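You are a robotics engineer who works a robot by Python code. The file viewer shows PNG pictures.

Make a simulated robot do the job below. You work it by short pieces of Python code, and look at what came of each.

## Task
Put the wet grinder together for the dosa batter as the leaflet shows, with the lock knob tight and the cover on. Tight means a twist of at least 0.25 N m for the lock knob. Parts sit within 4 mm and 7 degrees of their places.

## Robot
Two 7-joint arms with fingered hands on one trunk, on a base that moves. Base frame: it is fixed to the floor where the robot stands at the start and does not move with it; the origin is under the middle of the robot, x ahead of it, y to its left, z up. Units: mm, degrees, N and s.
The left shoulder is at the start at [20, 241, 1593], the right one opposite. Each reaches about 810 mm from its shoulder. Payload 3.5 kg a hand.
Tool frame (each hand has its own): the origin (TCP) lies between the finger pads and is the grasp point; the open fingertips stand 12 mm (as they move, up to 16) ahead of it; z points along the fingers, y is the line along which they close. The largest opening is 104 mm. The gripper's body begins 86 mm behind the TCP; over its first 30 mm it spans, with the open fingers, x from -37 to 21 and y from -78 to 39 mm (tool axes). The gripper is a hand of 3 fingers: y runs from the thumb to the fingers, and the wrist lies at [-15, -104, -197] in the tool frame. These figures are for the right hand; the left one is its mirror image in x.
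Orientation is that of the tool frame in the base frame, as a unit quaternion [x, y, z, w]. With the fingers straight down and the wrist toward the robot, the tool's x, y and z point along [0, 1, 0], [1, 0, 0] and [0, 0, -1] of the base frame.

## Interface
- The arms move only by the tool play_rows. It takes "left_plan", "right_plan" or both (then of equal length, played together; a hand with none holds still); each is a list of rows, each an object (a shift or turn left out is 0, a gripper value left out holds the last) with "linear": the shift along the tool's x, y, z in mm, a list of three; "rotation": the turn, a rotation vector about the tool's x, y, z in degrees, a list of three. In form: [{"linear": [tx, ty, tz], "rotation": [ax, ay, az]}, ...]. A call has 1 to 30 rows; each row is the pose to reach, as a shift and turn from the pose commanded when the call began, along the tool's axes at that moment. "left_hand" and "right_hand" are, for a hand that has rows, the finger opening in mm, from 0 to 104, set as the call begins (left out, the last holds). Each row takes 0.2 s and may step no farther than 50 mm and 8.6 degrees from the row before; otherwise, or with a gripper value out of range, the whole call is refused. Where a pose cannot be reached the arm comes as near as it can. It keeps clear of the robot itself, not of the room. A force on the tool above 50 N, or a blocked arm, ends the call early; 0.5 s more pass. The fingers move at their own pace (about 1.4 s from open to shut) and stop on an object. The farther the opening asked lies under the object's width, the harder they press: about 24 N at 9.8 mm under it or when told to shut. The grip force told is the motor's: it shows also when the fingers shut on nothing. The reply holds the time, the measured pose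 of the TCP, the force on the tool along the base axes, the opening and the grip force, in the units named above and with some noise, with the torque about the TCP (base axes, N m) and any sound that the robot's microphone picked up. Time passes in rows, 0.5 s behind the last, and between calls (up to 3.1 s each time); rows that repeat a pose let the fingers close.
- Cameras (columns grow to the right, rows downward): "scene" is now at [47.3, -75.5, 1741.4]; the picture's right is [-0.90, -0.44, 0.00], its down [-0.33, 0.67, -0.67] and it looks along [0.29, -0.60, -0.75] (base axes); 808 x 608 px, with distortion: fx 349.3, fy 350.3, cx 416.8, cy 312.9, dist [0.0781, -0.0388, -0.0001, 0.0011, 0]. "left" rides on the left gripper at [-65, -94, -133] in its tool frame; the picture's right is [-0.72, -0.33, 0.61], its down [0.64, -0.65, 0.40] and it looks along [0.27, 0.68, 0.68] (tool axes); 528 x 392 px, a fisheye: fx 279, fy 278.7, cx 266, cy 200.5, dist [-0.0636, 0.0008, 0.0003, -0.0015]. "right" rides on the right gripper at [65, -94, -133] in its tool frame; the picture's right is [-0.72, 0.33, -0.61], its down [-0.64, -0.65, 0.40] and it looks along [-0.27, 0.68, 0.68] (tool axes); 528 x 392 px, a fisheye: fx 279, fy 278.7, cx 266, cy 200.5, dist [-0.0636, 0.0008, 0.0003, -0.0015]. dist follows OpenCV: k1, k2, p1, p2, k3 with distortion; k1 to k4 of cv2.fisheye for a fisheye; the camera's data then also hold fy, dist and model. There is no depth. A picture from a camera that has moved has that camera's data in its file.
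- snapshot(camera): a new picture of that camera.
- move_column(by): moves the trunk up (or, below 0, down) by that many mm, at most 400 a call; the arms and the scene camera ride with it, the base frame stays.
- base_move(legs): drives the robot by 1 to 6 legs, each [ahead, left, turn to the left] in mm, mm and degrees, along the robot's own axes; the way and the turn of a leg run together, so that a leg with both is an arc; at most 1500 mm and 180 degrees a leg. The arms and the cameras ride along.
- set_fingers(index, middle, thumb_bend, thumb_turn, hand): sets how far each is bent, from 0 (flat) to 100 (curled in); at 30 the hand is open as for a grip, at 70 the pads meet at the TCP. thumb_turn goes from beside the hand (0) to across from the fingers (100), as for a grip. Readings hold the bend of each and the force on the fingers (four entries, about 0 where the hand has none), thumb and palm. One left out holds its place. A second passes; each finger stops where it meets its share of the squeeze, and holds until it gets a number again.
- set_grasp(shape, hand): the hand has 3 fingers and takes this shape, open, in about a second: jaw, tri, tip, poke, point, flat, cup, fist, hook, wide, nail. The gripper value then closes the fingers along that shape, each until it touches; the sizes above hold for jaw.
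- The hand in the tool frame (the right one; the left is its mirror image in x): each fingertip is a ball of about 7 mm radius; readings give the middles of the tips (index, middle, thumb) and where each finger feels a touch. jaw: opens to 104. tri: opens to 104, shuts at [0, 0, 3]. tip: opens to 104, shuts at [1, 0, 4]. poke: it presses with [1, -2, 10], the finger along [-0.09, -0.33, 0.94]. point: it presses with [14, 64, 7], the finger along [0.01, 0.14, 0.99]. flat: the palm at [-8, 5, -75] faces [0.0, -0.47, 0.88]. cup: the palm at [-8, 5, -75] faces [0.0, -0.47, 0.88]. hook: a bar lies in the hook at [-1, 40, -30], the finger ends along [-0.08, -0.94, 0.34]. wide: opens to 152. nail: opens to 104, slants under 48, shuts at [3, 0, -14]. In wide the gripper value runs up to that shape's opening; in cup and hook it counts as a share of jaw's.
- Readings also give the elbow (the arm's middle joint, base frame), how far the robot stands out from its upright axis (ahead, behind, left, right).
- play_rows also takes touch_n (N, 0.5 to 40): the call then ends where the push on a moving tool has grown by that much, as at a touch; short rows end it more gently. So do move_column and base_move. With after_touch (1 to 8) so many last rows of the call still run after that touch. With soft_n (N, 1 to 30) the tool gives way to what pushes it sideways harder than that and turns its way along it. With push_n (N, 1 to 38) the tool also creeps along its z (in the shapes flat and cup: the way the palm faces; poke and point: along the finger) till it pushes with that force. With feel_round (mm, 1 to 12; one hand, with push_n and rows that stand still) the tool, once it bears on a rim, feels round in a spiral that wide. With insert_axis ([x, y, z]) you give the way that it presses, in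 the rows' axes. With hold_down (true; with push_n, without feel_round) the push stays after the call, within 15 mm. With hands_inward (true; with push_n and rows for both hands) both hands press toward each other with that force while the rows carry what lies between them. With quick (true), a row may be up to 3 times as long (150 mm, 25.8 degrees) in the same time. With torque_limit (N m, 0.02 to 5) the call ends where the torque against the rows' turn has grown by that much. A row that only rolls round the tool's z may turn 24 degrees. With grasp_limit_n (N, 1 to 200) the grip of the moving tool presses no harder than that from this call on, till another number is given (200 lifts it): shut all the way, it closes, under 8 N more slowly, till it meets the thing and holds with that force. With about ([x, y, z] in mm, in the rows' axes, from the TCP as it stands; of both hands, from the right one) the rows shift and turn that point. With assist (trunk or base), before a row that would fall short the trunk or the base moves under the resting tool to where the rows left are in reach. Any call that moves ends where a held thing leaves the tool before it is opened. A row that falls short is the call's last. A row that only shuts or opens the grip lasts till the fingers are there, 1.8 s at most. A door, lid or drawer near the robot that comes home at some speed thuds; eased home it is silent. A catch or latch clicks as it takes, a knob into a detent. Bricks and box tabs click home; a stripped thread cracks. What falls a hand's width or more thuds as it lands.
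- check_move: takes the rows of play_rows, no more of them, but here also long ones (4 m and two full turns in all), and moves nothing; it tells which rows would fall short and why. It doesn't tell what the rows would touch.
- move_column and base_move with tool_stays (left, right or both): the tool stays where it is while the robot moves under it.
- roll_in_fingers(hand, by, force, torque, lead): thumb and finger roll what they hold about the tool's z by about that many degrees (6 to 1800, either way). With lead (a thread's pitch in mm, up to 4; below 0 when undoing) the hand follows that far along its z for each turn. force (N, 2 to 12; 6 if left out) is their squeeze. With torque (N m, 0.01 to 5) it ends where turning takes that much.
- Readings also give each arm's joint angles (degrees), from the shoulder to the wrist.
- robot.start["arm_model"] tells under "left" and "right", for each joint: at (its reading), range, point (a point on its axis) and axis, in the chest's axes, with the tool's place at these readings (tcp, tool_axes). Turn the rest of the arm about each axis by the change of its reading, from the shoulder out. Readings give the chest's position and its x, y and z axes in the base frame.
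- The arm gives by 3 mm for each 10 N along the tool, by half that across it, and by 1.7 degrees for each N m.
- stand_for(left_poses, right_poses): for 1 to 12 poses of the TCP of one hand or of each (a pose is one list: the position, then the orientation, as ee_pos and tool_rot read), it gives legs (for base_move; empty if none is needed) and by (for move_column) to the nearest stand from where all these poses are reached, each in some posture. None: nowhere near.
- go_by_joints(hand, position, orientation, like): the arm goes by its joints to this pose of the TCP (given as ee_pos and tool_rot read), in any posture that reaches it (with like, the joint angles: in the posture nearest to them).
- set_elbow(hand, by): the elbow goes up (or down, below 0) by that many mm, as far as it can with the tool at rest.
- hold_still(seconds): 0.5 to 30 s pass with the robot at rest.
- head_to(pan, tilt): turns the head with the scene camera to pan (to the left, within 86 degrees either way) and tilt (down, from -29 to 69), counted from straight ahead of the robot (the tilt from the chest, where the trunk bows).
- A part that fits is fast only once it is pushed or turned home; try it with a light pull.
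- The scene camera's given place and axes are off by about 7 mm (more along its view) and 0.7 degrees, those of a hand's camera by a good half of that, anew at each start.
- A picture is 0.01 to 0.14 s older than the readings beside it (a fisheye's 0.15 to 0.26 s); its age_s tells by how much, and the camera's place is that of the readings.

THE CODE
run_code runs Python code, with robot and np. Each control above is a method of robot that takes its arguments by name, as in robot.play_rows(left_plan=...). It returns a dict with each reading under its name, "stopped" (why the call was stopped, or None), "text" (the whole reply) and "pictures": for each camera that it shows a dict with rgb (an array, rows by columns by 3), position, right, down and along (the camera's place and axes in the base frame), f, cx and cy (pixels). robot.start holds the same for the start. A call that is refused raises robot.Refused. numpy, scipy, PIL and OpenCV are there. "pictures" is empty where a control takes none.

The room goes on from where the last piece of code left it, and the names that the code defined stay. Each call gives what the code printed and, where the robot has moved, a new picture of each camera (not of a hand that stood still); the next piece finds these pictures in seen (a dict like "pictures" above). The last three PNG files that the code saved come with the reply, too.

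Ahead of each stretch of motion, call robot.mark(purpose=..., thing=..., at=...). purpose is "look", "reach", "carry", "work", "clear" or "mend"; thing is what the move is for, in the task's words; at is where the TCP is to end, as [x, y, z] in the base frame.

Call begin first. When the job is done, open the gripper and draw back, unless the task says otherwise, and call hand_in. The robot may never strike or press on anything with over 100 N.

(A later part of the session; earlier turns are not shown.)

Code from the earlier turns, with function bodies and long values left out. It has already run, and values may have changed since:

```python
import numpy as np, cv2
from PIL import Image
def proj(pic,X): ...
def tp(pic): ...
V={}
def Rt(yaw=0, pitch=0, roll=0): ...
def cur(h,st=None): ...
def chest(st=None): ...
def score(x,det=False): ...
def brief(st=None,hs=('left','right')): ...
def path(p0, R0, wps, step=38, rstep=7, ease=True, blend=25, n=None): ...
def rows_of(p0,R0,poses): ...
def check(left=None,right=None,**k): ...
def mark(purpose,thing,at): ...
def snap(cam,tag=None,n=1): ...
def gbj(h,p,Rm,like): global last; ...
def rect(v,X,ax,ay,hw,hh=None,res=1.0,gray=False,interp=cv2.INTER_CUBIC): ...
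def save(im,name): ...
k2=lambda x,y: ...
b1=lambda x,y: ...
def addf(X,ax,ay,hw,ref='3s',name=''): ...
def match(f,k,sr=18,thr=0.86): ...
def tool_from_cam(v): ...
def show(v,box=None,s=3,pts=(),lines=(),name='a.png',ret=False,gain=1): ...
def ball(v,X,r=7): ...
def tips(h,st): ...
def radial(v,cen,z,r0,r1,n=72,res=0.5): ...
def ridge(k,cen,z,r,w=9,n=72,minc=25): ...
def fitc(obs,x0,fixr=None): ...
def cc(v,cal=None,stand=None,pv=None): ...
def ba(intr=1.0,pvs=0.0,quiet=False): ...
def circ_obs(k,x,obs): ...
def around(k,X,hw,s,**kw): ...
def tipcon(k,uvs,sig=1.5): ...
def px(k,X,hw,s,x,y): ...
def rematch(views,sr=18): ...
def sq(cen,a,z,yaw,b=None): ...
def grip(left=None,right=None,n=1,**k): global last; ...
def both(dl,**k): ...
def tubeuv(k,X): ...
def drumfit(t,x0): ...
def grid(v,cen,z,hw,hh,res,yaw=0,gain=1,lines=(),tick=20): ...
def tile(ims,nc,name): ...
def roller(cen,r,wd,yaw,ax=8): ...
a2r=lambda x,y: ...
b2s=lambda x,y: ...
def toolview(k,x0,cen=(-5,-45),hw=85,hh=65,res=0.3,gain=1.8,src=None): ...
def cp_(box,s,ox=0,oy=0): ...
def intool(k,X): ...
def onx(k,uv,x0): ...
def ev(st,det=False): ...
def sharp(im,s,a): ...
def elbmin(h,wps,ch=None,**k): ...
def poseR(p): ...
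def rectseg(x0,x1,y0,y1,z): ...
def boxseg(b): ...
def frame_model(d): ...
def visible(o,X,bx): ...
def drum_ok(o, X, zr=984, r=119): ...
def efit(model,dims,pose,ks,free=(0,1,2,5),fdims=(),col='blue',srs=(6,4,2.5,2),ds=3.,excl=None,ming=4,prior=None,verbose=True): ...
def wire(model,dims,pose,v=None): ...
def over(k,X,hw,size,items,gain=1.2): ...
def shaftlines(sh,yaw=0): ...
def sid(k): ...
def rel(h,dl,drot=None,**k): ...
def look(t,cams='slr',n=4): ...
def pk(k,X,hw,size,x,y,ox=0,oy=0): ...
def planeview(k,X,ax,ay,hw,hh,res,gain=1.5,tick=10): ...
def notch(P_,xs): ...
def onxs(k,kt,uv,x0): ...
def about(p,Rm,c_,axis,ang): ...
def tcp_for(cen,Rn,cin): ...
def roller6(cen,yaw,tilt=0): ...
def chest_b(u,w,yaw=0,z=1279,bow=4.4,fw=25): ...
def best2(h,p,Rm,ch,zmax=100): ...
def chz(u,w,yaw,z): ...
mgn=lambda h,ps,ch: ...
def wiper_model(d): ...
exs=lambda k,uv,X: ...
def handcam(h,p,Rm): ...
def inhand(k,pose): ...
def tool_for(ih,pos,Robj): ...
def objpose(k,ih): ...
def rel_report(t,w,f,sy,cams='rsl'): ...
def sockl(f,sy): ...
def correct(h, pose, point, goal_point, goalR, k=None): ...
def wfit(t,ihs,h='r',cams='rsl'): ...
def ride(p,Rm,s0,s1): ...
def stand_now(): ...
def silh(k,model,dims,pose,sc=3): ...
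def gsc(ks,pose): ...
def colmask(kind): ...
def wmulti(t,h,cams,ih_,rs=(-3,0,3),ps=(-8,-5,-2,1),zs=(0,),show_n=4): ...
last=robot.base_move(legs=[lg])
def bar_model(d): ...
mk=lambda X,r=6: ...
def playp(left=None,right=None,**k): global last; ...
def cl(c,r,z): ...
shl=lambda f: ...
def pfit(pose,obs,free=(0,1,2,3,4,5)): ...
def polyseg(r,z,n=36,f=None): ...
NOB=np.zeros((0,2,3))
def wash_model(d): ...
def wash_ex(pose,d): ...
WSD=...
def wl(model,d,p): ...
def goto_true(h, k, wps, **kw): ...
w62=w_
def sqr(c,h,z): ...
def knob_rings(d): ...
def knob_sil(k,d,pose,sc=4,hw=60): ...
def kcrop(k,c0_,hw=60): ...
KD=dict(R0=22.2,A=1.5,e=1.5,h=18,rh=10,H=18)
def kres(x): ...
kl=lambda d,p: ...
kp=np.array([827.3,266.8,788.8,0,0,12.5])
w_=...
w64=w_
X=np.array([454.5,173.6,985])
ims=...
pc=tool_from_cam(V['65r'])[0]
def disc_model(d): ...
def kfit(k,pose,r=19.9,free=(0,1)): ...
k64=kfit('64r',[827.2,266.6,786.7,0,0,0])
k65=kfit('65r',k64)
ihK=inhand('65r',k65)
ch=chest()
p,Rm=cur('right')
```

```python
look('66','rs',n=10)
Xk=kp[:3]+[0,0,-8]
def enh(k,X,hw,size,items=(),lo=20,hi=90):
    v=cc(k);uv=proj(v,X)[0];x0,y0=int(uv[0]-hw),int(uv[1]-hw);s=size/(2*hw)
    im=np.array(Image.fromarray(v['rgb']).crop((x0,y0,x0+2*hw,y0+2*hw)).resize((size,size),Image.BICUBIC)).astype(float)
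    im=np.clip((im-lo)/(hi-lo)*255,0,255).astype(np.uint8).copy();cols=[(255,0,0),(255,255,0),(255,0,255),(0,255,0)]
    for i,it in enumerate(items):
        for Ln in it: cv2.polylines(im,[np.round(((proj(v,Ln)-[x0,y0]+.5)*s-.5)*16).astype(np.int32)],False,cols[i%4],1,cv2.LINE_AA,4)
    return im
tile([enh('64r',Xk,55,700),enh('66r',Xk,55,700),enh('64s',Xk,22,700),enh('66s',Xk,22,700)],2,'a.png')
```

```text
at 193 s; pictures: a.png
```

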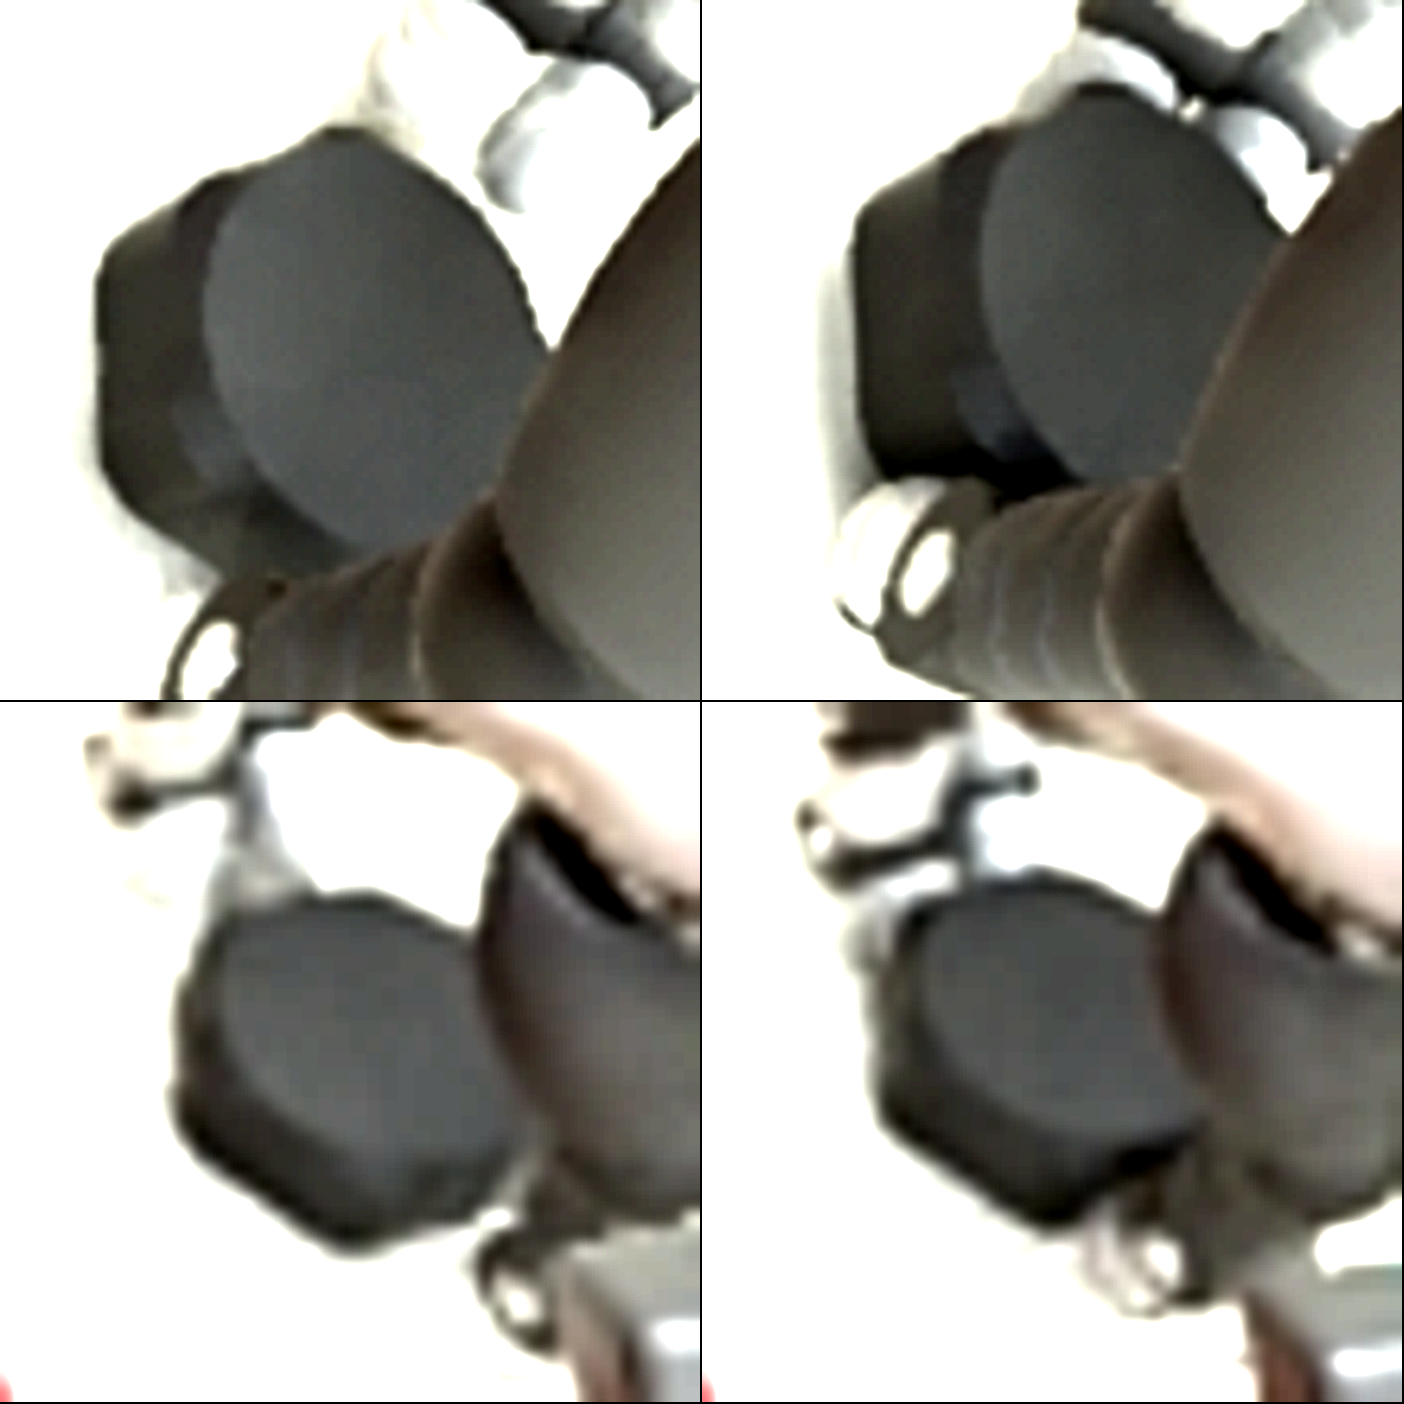

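```python
def knob_model(d):
    f=lambda a:d['R0']+d['A']*np.cos(6*a)
    return np.array(polyseg(d['r'],0,48)+polyseg(0,-d['h'],48,f)),NOB
def knob_ex(pose,d,hand=None):
    def f(k,uv,X):
        Xl=(X-pose[:3])@poseR(pose);o=poseR(pose).T@(cc(k)['position']-pose[:3]);dd=o[:2]-Xl[:,:2]
        fac=(Xl[:,:2]*dd).sum(1)/np.linalg.norm(Xl[:,:2],axis=1)/np.linalg.norm(dd,axis=1);low=Xl[:,2]<-5
        e=low&(fac<0.25)
        if k in KM: e|=KM[k](uv,X,Xl)
        return e
    return f
def polymask(k,X,hw,size,poly,ox=0,oy=0):
    q=np.array([pk(k,X,hw,size,x,y,ox,oy)[1:] for x,y in poly],np.float32)
    return lambda uv,X_,Xl:np.array([cv2.pointPolygonTest(q,(float(a),float(b)),True)>-2 for a,b in uv])
KM={'64r':polymask('64r',Xk,55,700,[(700,130),(550,350),(490,500),(400,550),(220,580),(150,700),(700,700)]),
'66r':polymask('66r',Xk,55,700,[(1402,110),(1290,235),(1180,470),(1050,490),(880,475),(820,540),(900,700),(1402,700)],702),
'64s':polymask('64s',Xk,22,700,[(520,800),(470,950),(520,1130),(470,1260),(700,1400),(700,800)],0,702),
'66s':polymask('66s',Xk,22,700,[(1220,810),(1150,950),(1200,1110),(1080,1200),(1100,1400),(1402,1400),(1402,800)],702,702)}
KD2=dict(r=19.9,R0=22.2,A=1.3,h=18);k0=np.array([827,266.8,786.7,0,0,12.5])
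for i in range(2): k0,KD2=efit(knob_model,KD2,k0,['64r','64s','52r','46r'],col='dark2',free=(0,1,2,5),fdims=('r','R0','A','h'),srs=(3,2,1.5),ds=1,excl=knob_ex(k0,KD2),ming=1.5)
best_=[]
for d_ in ([0,0,4],[0,2,3],[1,2,5],[0,0,7]):
    k1=k0+np.r_[d_,0,0,0]
    for i in range(3): k1,_=efit(knob_model,KD2,k1,['66r','66s'],col='dark2',free=(0,1,2,3,4,5),srs=(5,3,2,1.5),ds=1,excl=knob_ex(k1,KD2),ming=1.5,verbose=i==2)
    best_.append(k1)
k66=best_[1];print(inhand('66r',k66)[0])
tile([enh(k,Xk,hw,600,[wl(knob_model,KD2,q)]) for k,hw,q in [('64r',55,k0),('66r',55,k66),('64s',22,k0),('66s',22,k66)]],2,'a.png')
```

```text
pose [827.98, 268.73, 787.43, 0.0, 0.0, 13.09] {'64r': (73, 0.37), '64s': (104, 0.71), '52r': (143, 0.16), '46r': (120, 0.61)} {'r': 21.4, 'R0': 22.4, 'A': 1.2, 'h': 22.9}
pose [827.91, 268.58, 787.76, 0.0, 0.0, 12.86] {'64r': (75, 0.35), '64s': (106, 0.7), '52r': (146, 0.19), '46r': (121, 0.66)} {'r': 21.3, 'R0': 22.5, 'A': 1.2, 'h': 22.7}
pose [825.89, 264.92, 799.85, -5.7, 2.31, 10.6] {'66r': (66, 0.24), '66s': (88, 0.51)} {}
pose [825.81, 265.04, 799.74, -5.8, 1.64, 10.52] {'66r': (67, 0.23), '66s': (88, 0.52)} {}
pose [828.67, 272.32, 793.1, 3.43, 0.1, 15.04] {'66r': (74, 0.2), '66s': (86, 0.48)} {}
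pose [828.67, 272.33, 793.12, 3.55, 0.17, 14.94] {'66r': (75, 0.23), '66s': (85, 0.47)} {}
[ -0.1  -1.6 -17.5]
at 193 s; pictures: a.png
```

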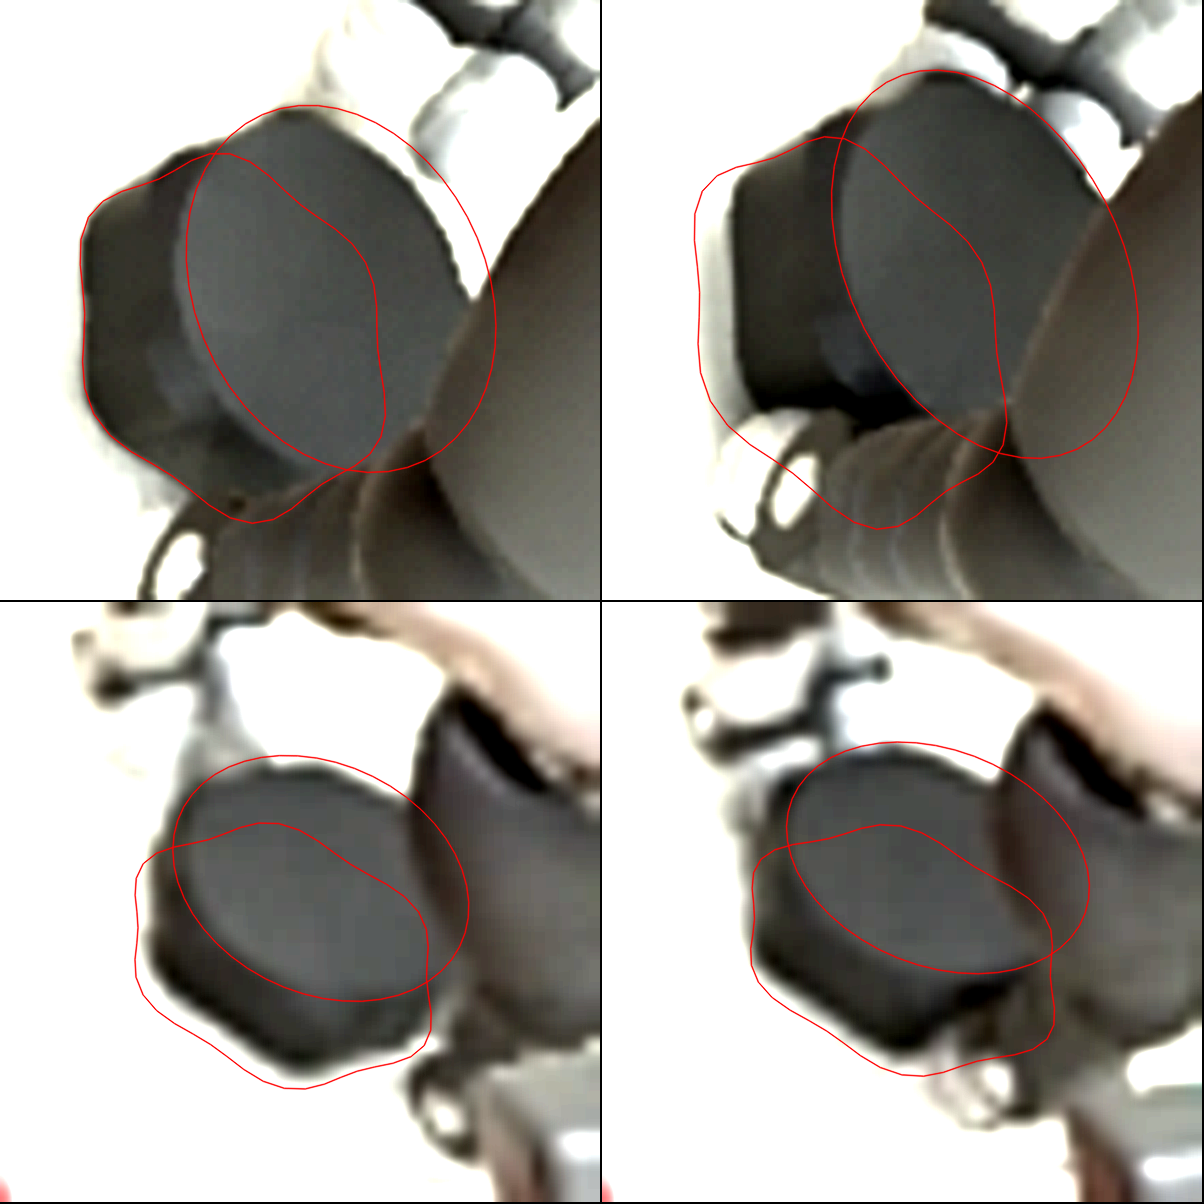

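```python
def pv(k,X,hw=45,res=.15,gain=2.0): return planeview(k,np.array(X,float),np.array([1,0,0.]),np.array([0,-1,0.]),hw,hw,res,gain=gain)
tile([pv(k,[827.3,266.8,787]) for k in ['64r','66r','64s','66s']],2,'a.png')
for k in ['64r','66r','64s','66s']: print(k,cc(k)['position'])
print(last['right_bend'],last['right_fingertips'],last['right_touch'])
```

```text
64r [786.5 165.7 914.5]
66r [785.1 165.  912. ]
64s [ 541.9  -90.7 1420.4]
66s [ 541.9  -90.7 1420.4]
[55.0, 55.0, 55.0, 100.0] [[6.0, 26.2, 4.1], [-12.4, 27.0, 3.8], [0.0, -26.5, 2.4]] [[4.7, 21.5, 4.1], [-11.3, 21.8, 4.6], [-0.5, -20.9, 3.4]]
at 193 s; pictures: a.png
```

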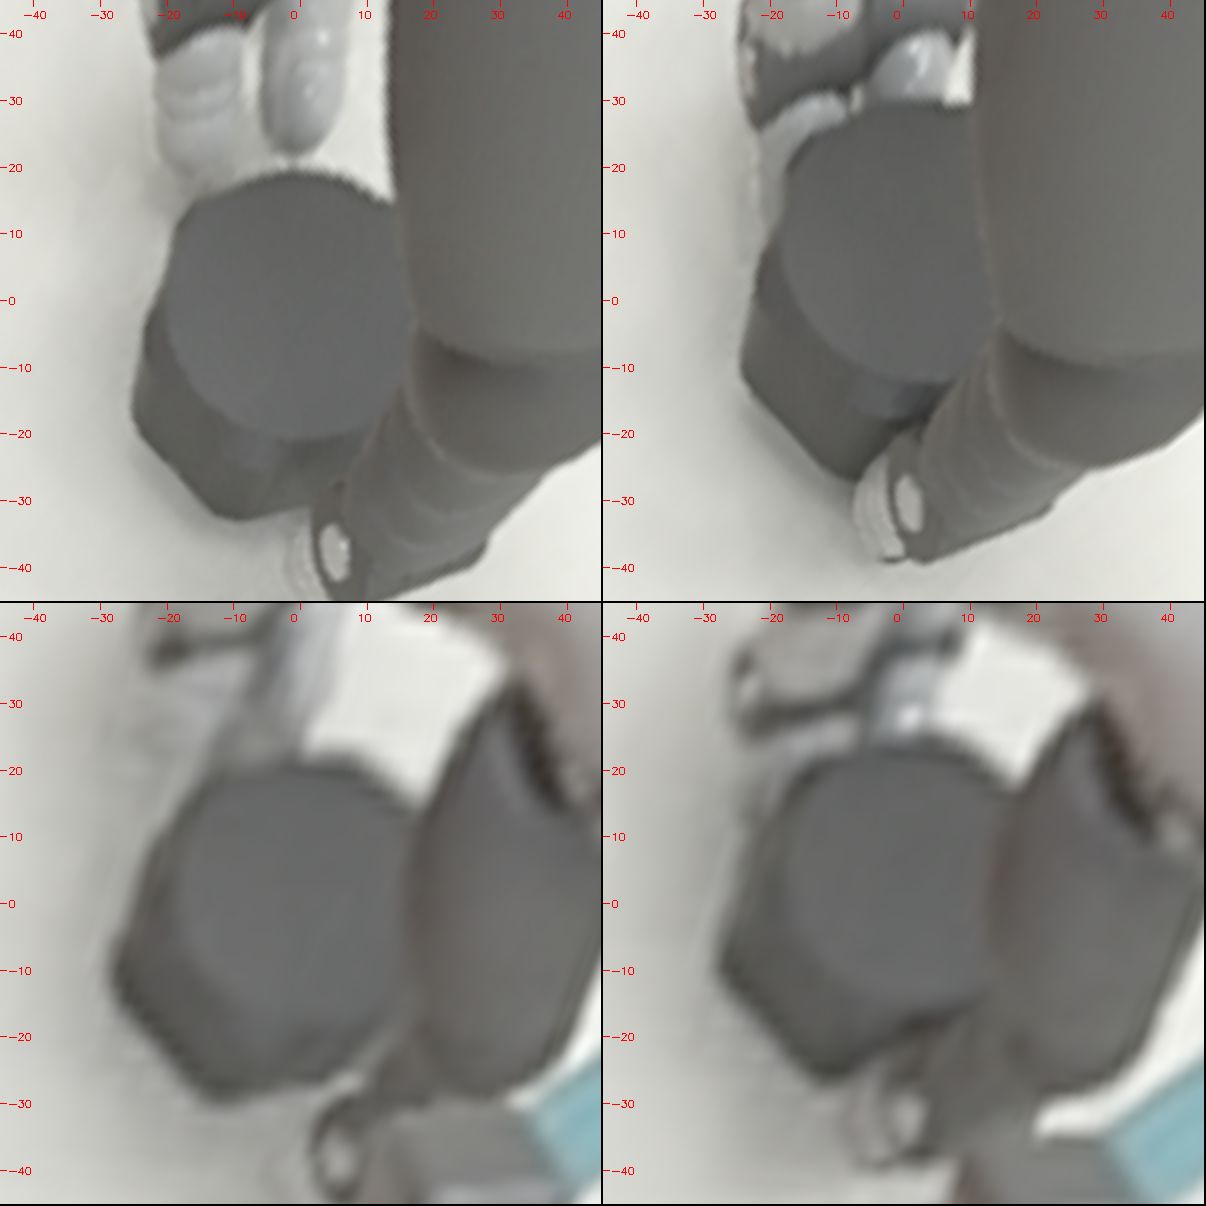

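```python
last=robot.hold_still(seconds=0.5);brief(hs=['right']);print(last['right_fingertips'])
look('67','rs',n=8)
tile([pv(k,[827.3,266.8,787]) for k in ['66r','67r','66s','67s']],2,'a.png')
print(V['67r'].get('age_s'),V['67s'].get('age_s'),V['66r'].get('age_s'),V['66s'].get('age_s'))
```

```text
right p [825.7 266.9 781. ] ypr [12.4  0.2 -0.1] F [-0.6  0.7 -0.1] Tq [0.02, -0.04, -0.01] w 37.2 g 14.1 ff [7.2, 4.2, 0.0, 0.1, 11.4, 0.0] elb [ 994.    4. 1163.] q [62.0, 52.0, -105.0, 87.0, 20.0, -26.0, 73.0]
  | left_mean force: [0.02, 0.0, 0.28]
  | right_mean force: [-0.07, -0.39, 0.44]
  | right_touch: [[5.8, 21.8, 3.9], [-10.0, 22.4, 4.6], [-0.7, -21.7, 2.2]]
  | stops so far: 2
[[6.0, 26.2, 4.1], [-11.3, 27.2, 4.5], [0.2, -27.1, 2.7]]
0.232 0.085 0.254 0.074
at 193 s; pictures: scene, a.png
```

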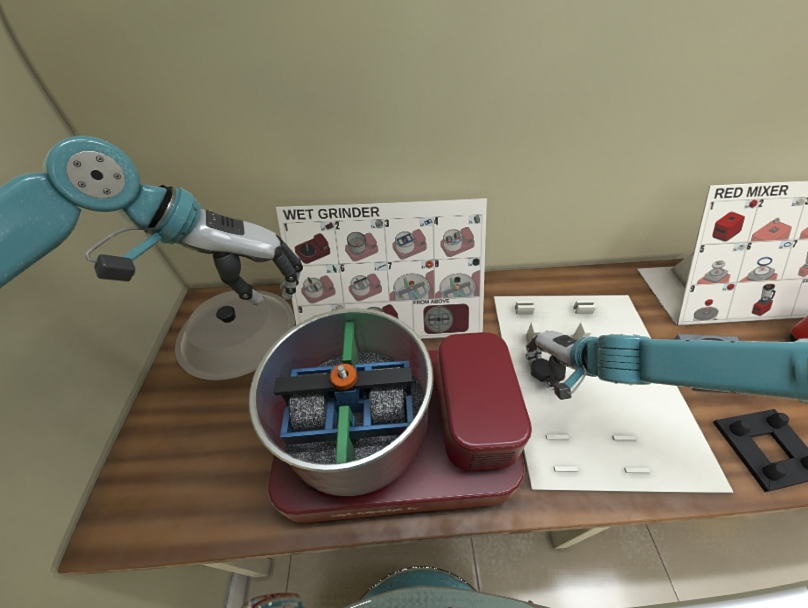

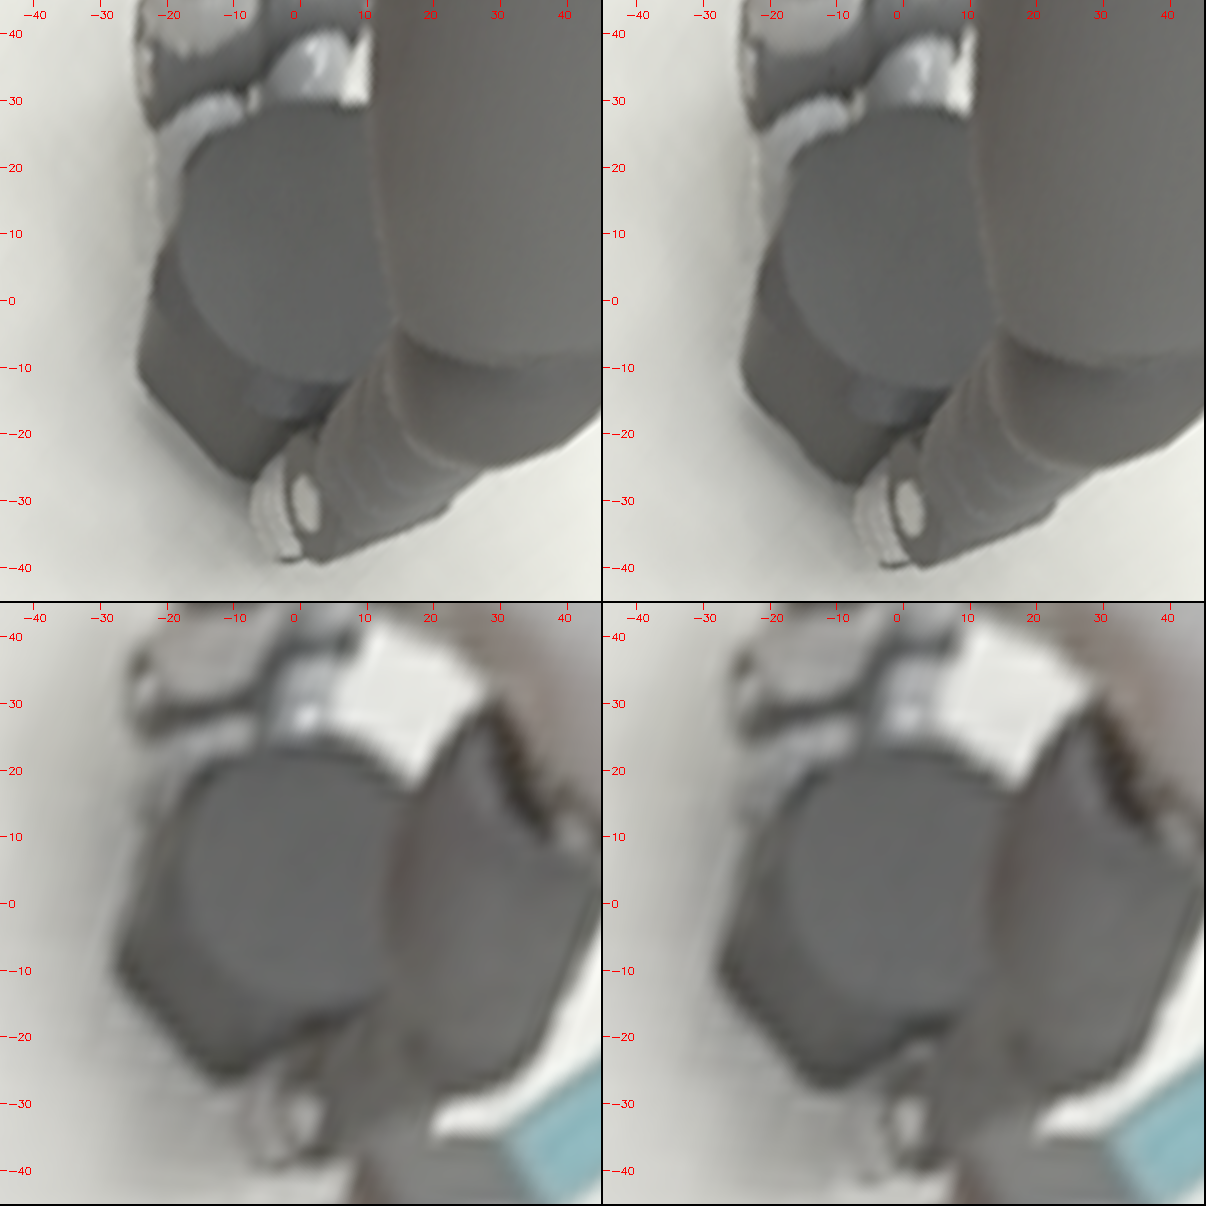

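```python
p,Rm=cur('right');Rg=Rt(148)
ihK=(np.array([-1.0,0.3,-12.5]),Rt(0).T)
pt=np.array([454.8,173.8,1019])-Rg@np.array([-1.0,0.3,0]);print(pt)
wps=[(p+[-3,0,165],Rt(30)),([720,235,1020],Rt(62)),(pt+[45,8,14],Rt(128)),(pt,Rg)]
check(right=wps,step=38,rstep=7.5,hold=2)
mark('carry','lock knob',pt)
goto_true('right','67r',wps,step=38,rstep=7.5,hold=2)
```

```text
[ 455.8  173.5 1019. ]
24 rows: every row is in reach
right fingertips at the last pose, as now bent (base frame): [[447.0, -744.0, 1014.0], [464.0, -740.0, 1014.0], [463.0, -795.0, 1016.0]]
right p [ 456.2  173.  1017.7] ypr [147.9  -0.2   0. ] F [ 0.5  0.5 -0.3] Tq [-0.01, 0.01, 0.02] w 38.7 g 15.7 ff [9.1, 5.8, 0.1, 0.0, 13.9, 0.1] elb [ 735.  126. 1254.] q [90.0, -1.0, -97.0, 64.0, 127.0, -79.0, -89.0]
  | left_mean force: [-0.03, 0.03, -0.03]
  | right_mean force: [0.15, 0.01, -0.75]
  | right_touch: [[4.1, 21.8, 4.1], [-10.1, 22.3, 2.7], [-0.8, -21.7, 3.6]]
  | right joints allow a turn about the tool's z of: [60.0, -50.0]
  | stops so far: 2
at 198 s; pictures: scene, right
```

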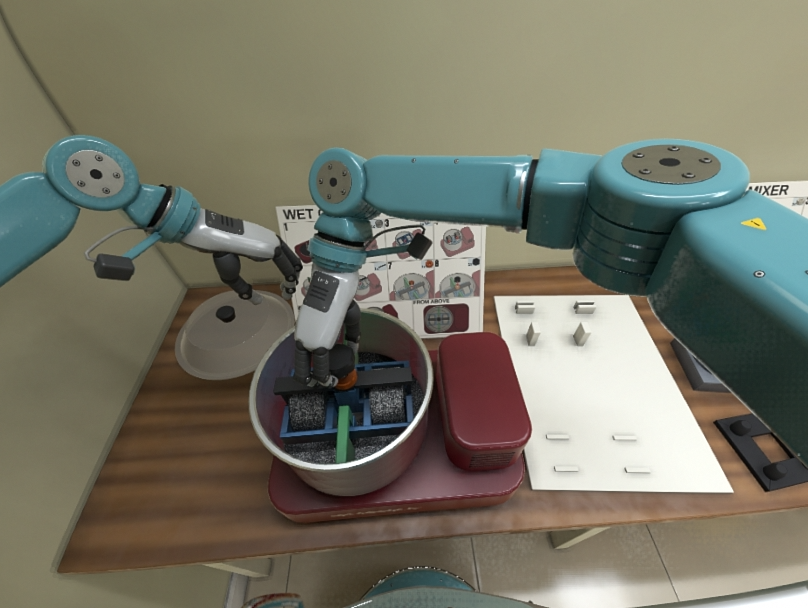

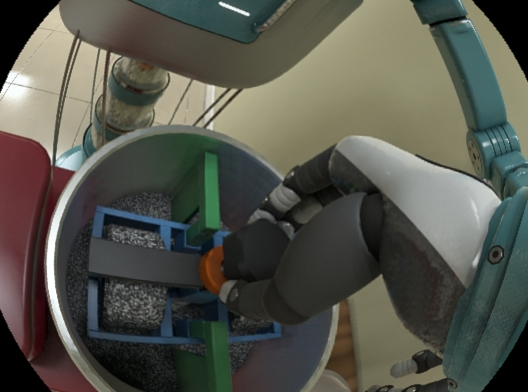

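```python
look('68',n=10)
pc=tool_from_cam(V['68r'])[0];print(pc)
k68=objpose('68r',ihK);k68[5]=148;print(k68)
KD2=dict(r=20,R0=22.2,A=1.3,h=19)
X=k68[:3]+[0,0,-14]
tile([over(k,X,hw,600,it,gain=2.2) for it in ([wl(knob_model,KD2,k68),wl(wash_model,WSD,w64),shl([454.8,173.8])],[]) for k,hw in [('68r',65),('68l',50),('68s',30)]],3,'a.png')
```

```text
[ 455.   173.4 1017.1]
[ 454.   173.7 1029.6   -0.2   -0.   148. ]
at 198 s; pictures: a.png
```

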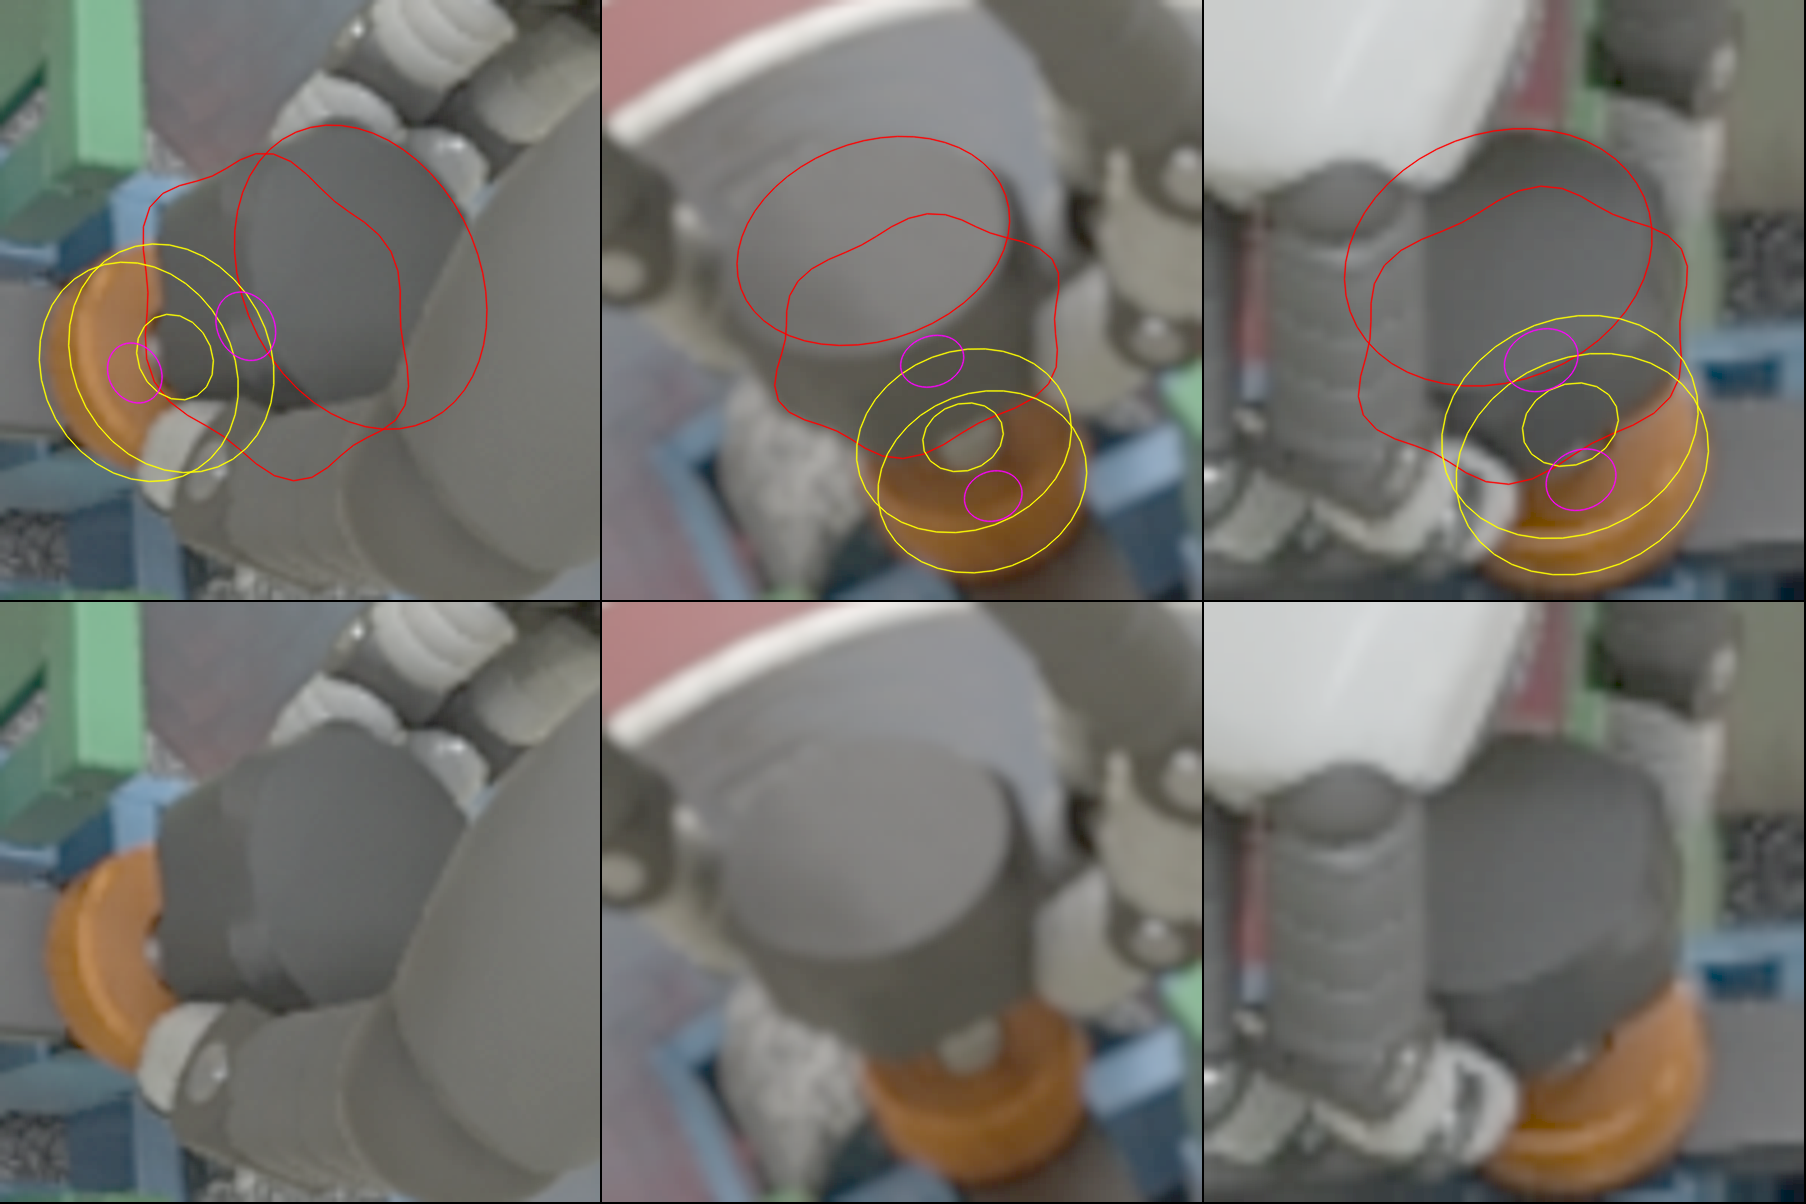

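```python
def pvc(k,X,r,hw=32,res=.12,gain=2.0,lohi=None):
    im=np.clip(rect(cc(k),np.array(X,float),np.array([1,0,0.]),np.array([0,-1,0.]),hw,hw,res),0,255)
    if lohi: im=np.clip((im-lohi[0])/(lohi[1]-lohi[0]),0,1)*255
    im=(255*(im/255.)**(1/gain)).astype(np.uint8).copy();c=int(hw/res*16)
    for r_ in np.atleast_1d(r): cv2.circle(im,(c,c),int(r_/res*16),(255,0,0),1,cv2.LINE_AA,4)
    for t in range(-30,31,10):
        x=int((t+hw)/res);cv2.line(im,(x,0),(x,6),(255,0,0),1);cv2.line(im,(0,x),(6,x),(255,0,0),1)
    return im
ks3=['68r','68l','68s']
for k in ks3: print(k,(np.array([454.5,174])-cc(k)['position'][:2])/(cc(k)['position'][2]-1029.6))
tile([pvc(k,[454.5,174,1029.6],20,gain=1.2,lohi=(15,100)) for k in ks3]+[pvc(k,[454.5,174,984.4],[18,6.7],gain=1.5) for k in ks3],3,'a.png')
```

```text
68r [-0.8 -0.4]
68l [ 1.2 -0.2]
68s [-0.2  0.7]
at 198 s; pictures: a.png
```

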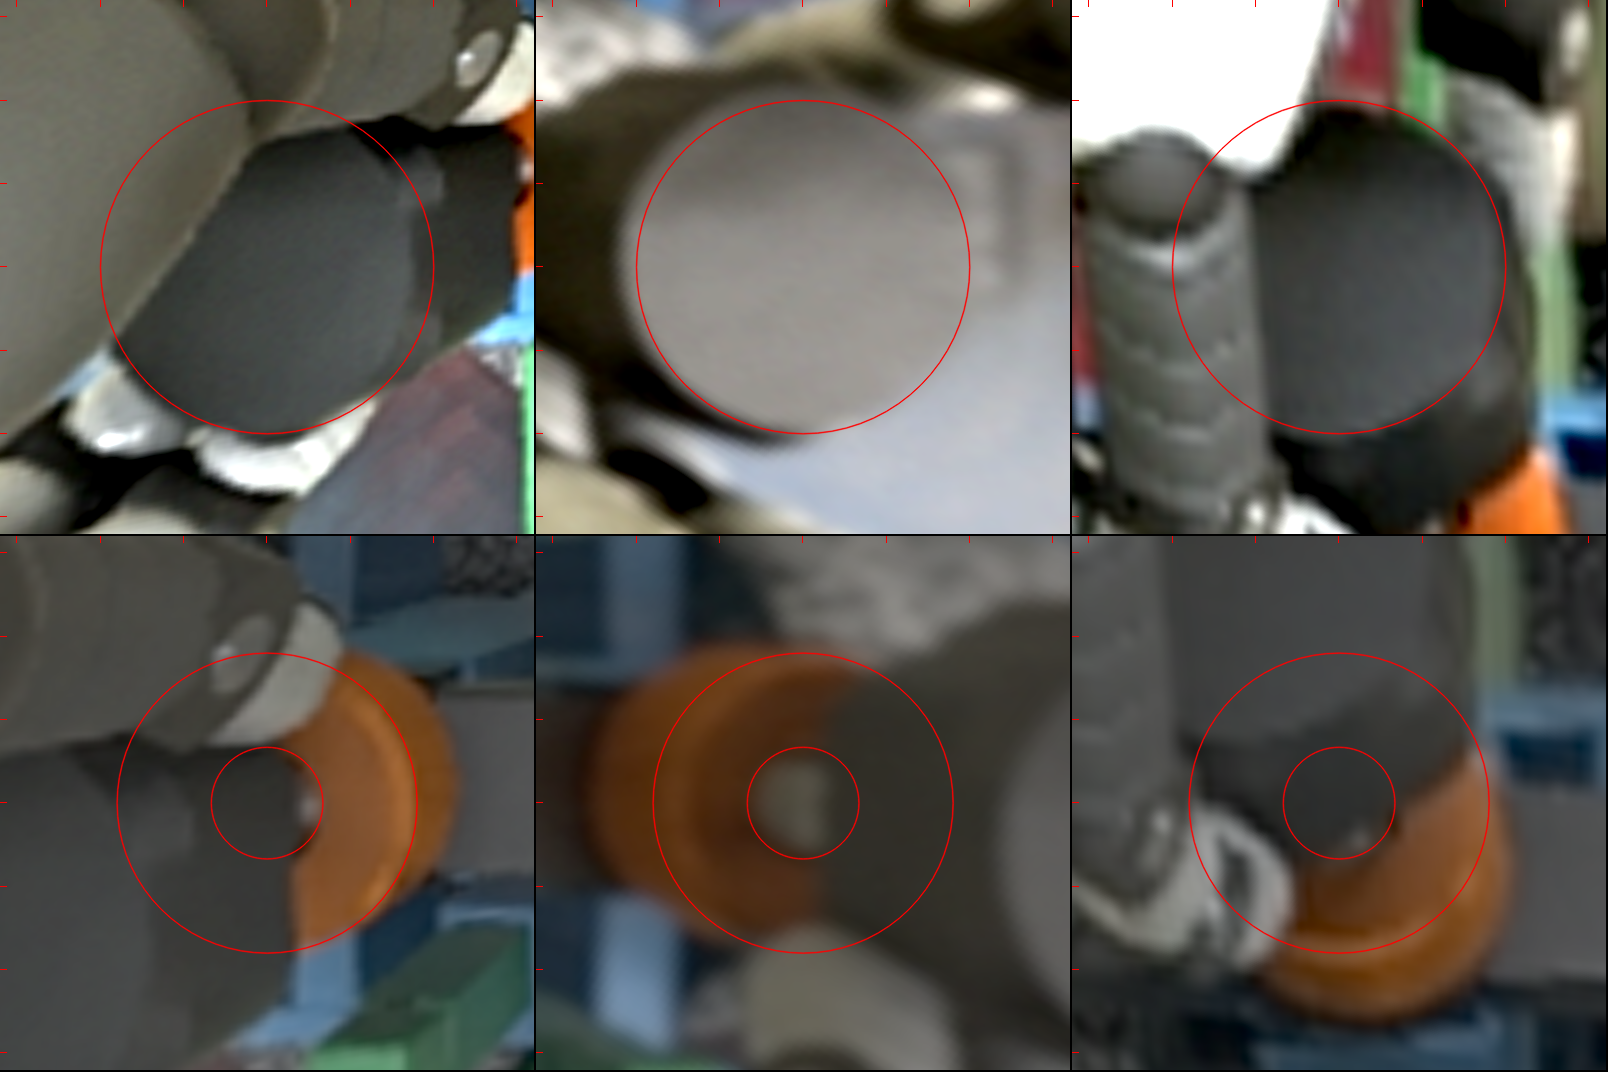

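```python
mark('carry','lock knob',[456.6,173.3,1000])
rel('right',[[1.6,-0.1,-2],[1.6,-0.1,-27]],step=4,touch_n=3,blend=1)
print(last['stopped']);print(last['text'][-600:])
look('69',n=8);print(tool_from_cam(V['69r'])[0])
```

```text
STOPPED: stopped in row 5 (right hand): the force on the tool changed by as much as was asked; the commanded pose now lies on the row's line, as far along as the tool got
right p [ 457.8  172.3 1005.8] ypr [148.2   0.    0.1] F [-0.1 -1.6 -0.9] Tq [0.01, 0.01, 0.0] w 38.4 g 15.5 ff [9.4, 6.6, 0.1, 0.0, 13.2, 0.0] elb [ 736.  128. 1250.] q [89.0, -1.0, -98.0, 63.0, 127.0, -78.0, -90.0]
  | right_touch: [[4.1, 21.8, 3.8], [-11.0, 21.9, 2.6], [-1.4, -20.4, 2.5]]
  | right joints allow a turn about the tool's z of: [60.0, -50.0]
  | stops so far: 2
  | stopped in row 5 (right hand): the force on the tool changed by as much as was asked; the commanded pose now lies on the row's line, as far along as the tool got
stopped in row 5 (right hand): the force on the tool changed by as much as was asked; the commanded pose now lies on the row's line, as far along as the tool got
4, 63.3, 126.8, -78.1, -90.2]
right_elbow: [221.1, -924.7, 1250.4]
right joints allow a turn about the tool's z of: [60.0, -50.0]
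trunk travel left (down, up): [-376.0, 378.0]
robot x, y, heading: [134.4, -532.4, -47.3]
stands out: [548.0, 240.0, 515.0, 295.0]
chest position: [155.0, -550.0, 1281.4]
chest axes: [[0.6728, -0.7361, -0.074], [0.7382, 0.6746, 0.0001], [0.0498, -0.0547, 0.9973]]
head pan, tilt: [-5.0, 49.9]
stops so far: 2
stopped in row 5 (right hand): the force on the tool changed by as much as was asked; the commanded pose now lies on the row's line, as far along as the tool got
[ 457.7  171.  1006.8]
at 200 s; pictures: scene, right
```

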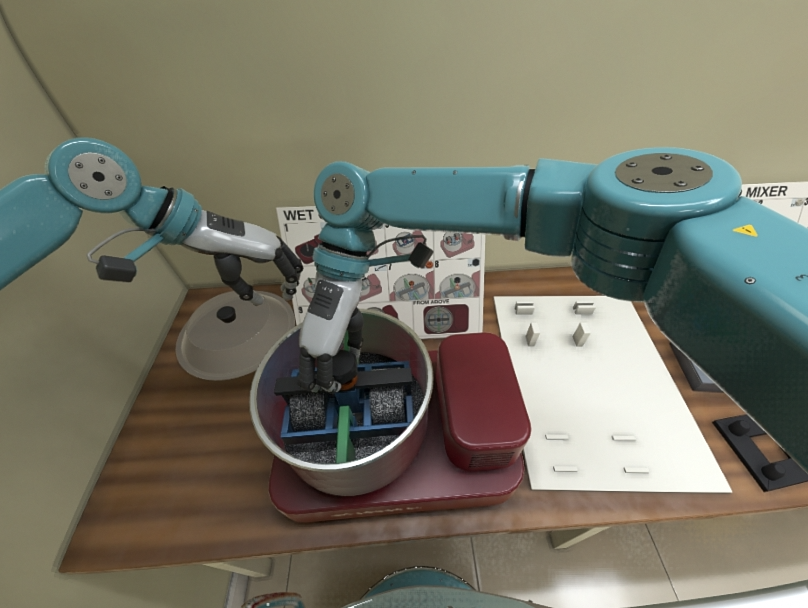

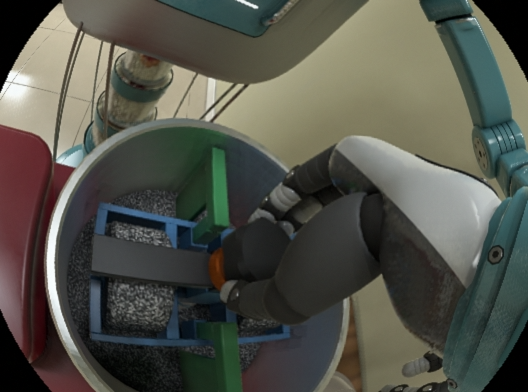

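```python
look('69',n=8);print(tool_from_cam(V['69r'])[0],[V['69'+c].get('age_s') for c in 'rls'])
ihK=(np.array([-2.2,0.4,-12.8]),Rt(0).T)
k69=objpose('69r',ihK);k69[5]=148;print(k69)
X=np.array([454.5,174,1003]);ks3=['69r','69l','69s']
tile([over(k,X,hw,533,[],gain=2.2) for k,hw in [('69r',65),('69l',50),('69s',30)]]+[pvc(k,[454.5,174,1019],20,gain=1.2,lohi=(15,100)) for k in ks3]+[pvc(k,[454.5,174,984.4],[18,6.7],gain=1.5) for k in ks3],3,'a.png')
```

```text
[ 457.7  171.  1006.8] [0.226, 0.172, 0.079]
[ 455.6  171.8 1019.6    0.    -0.   148. ]
at 200 s; pictures: a.png
```

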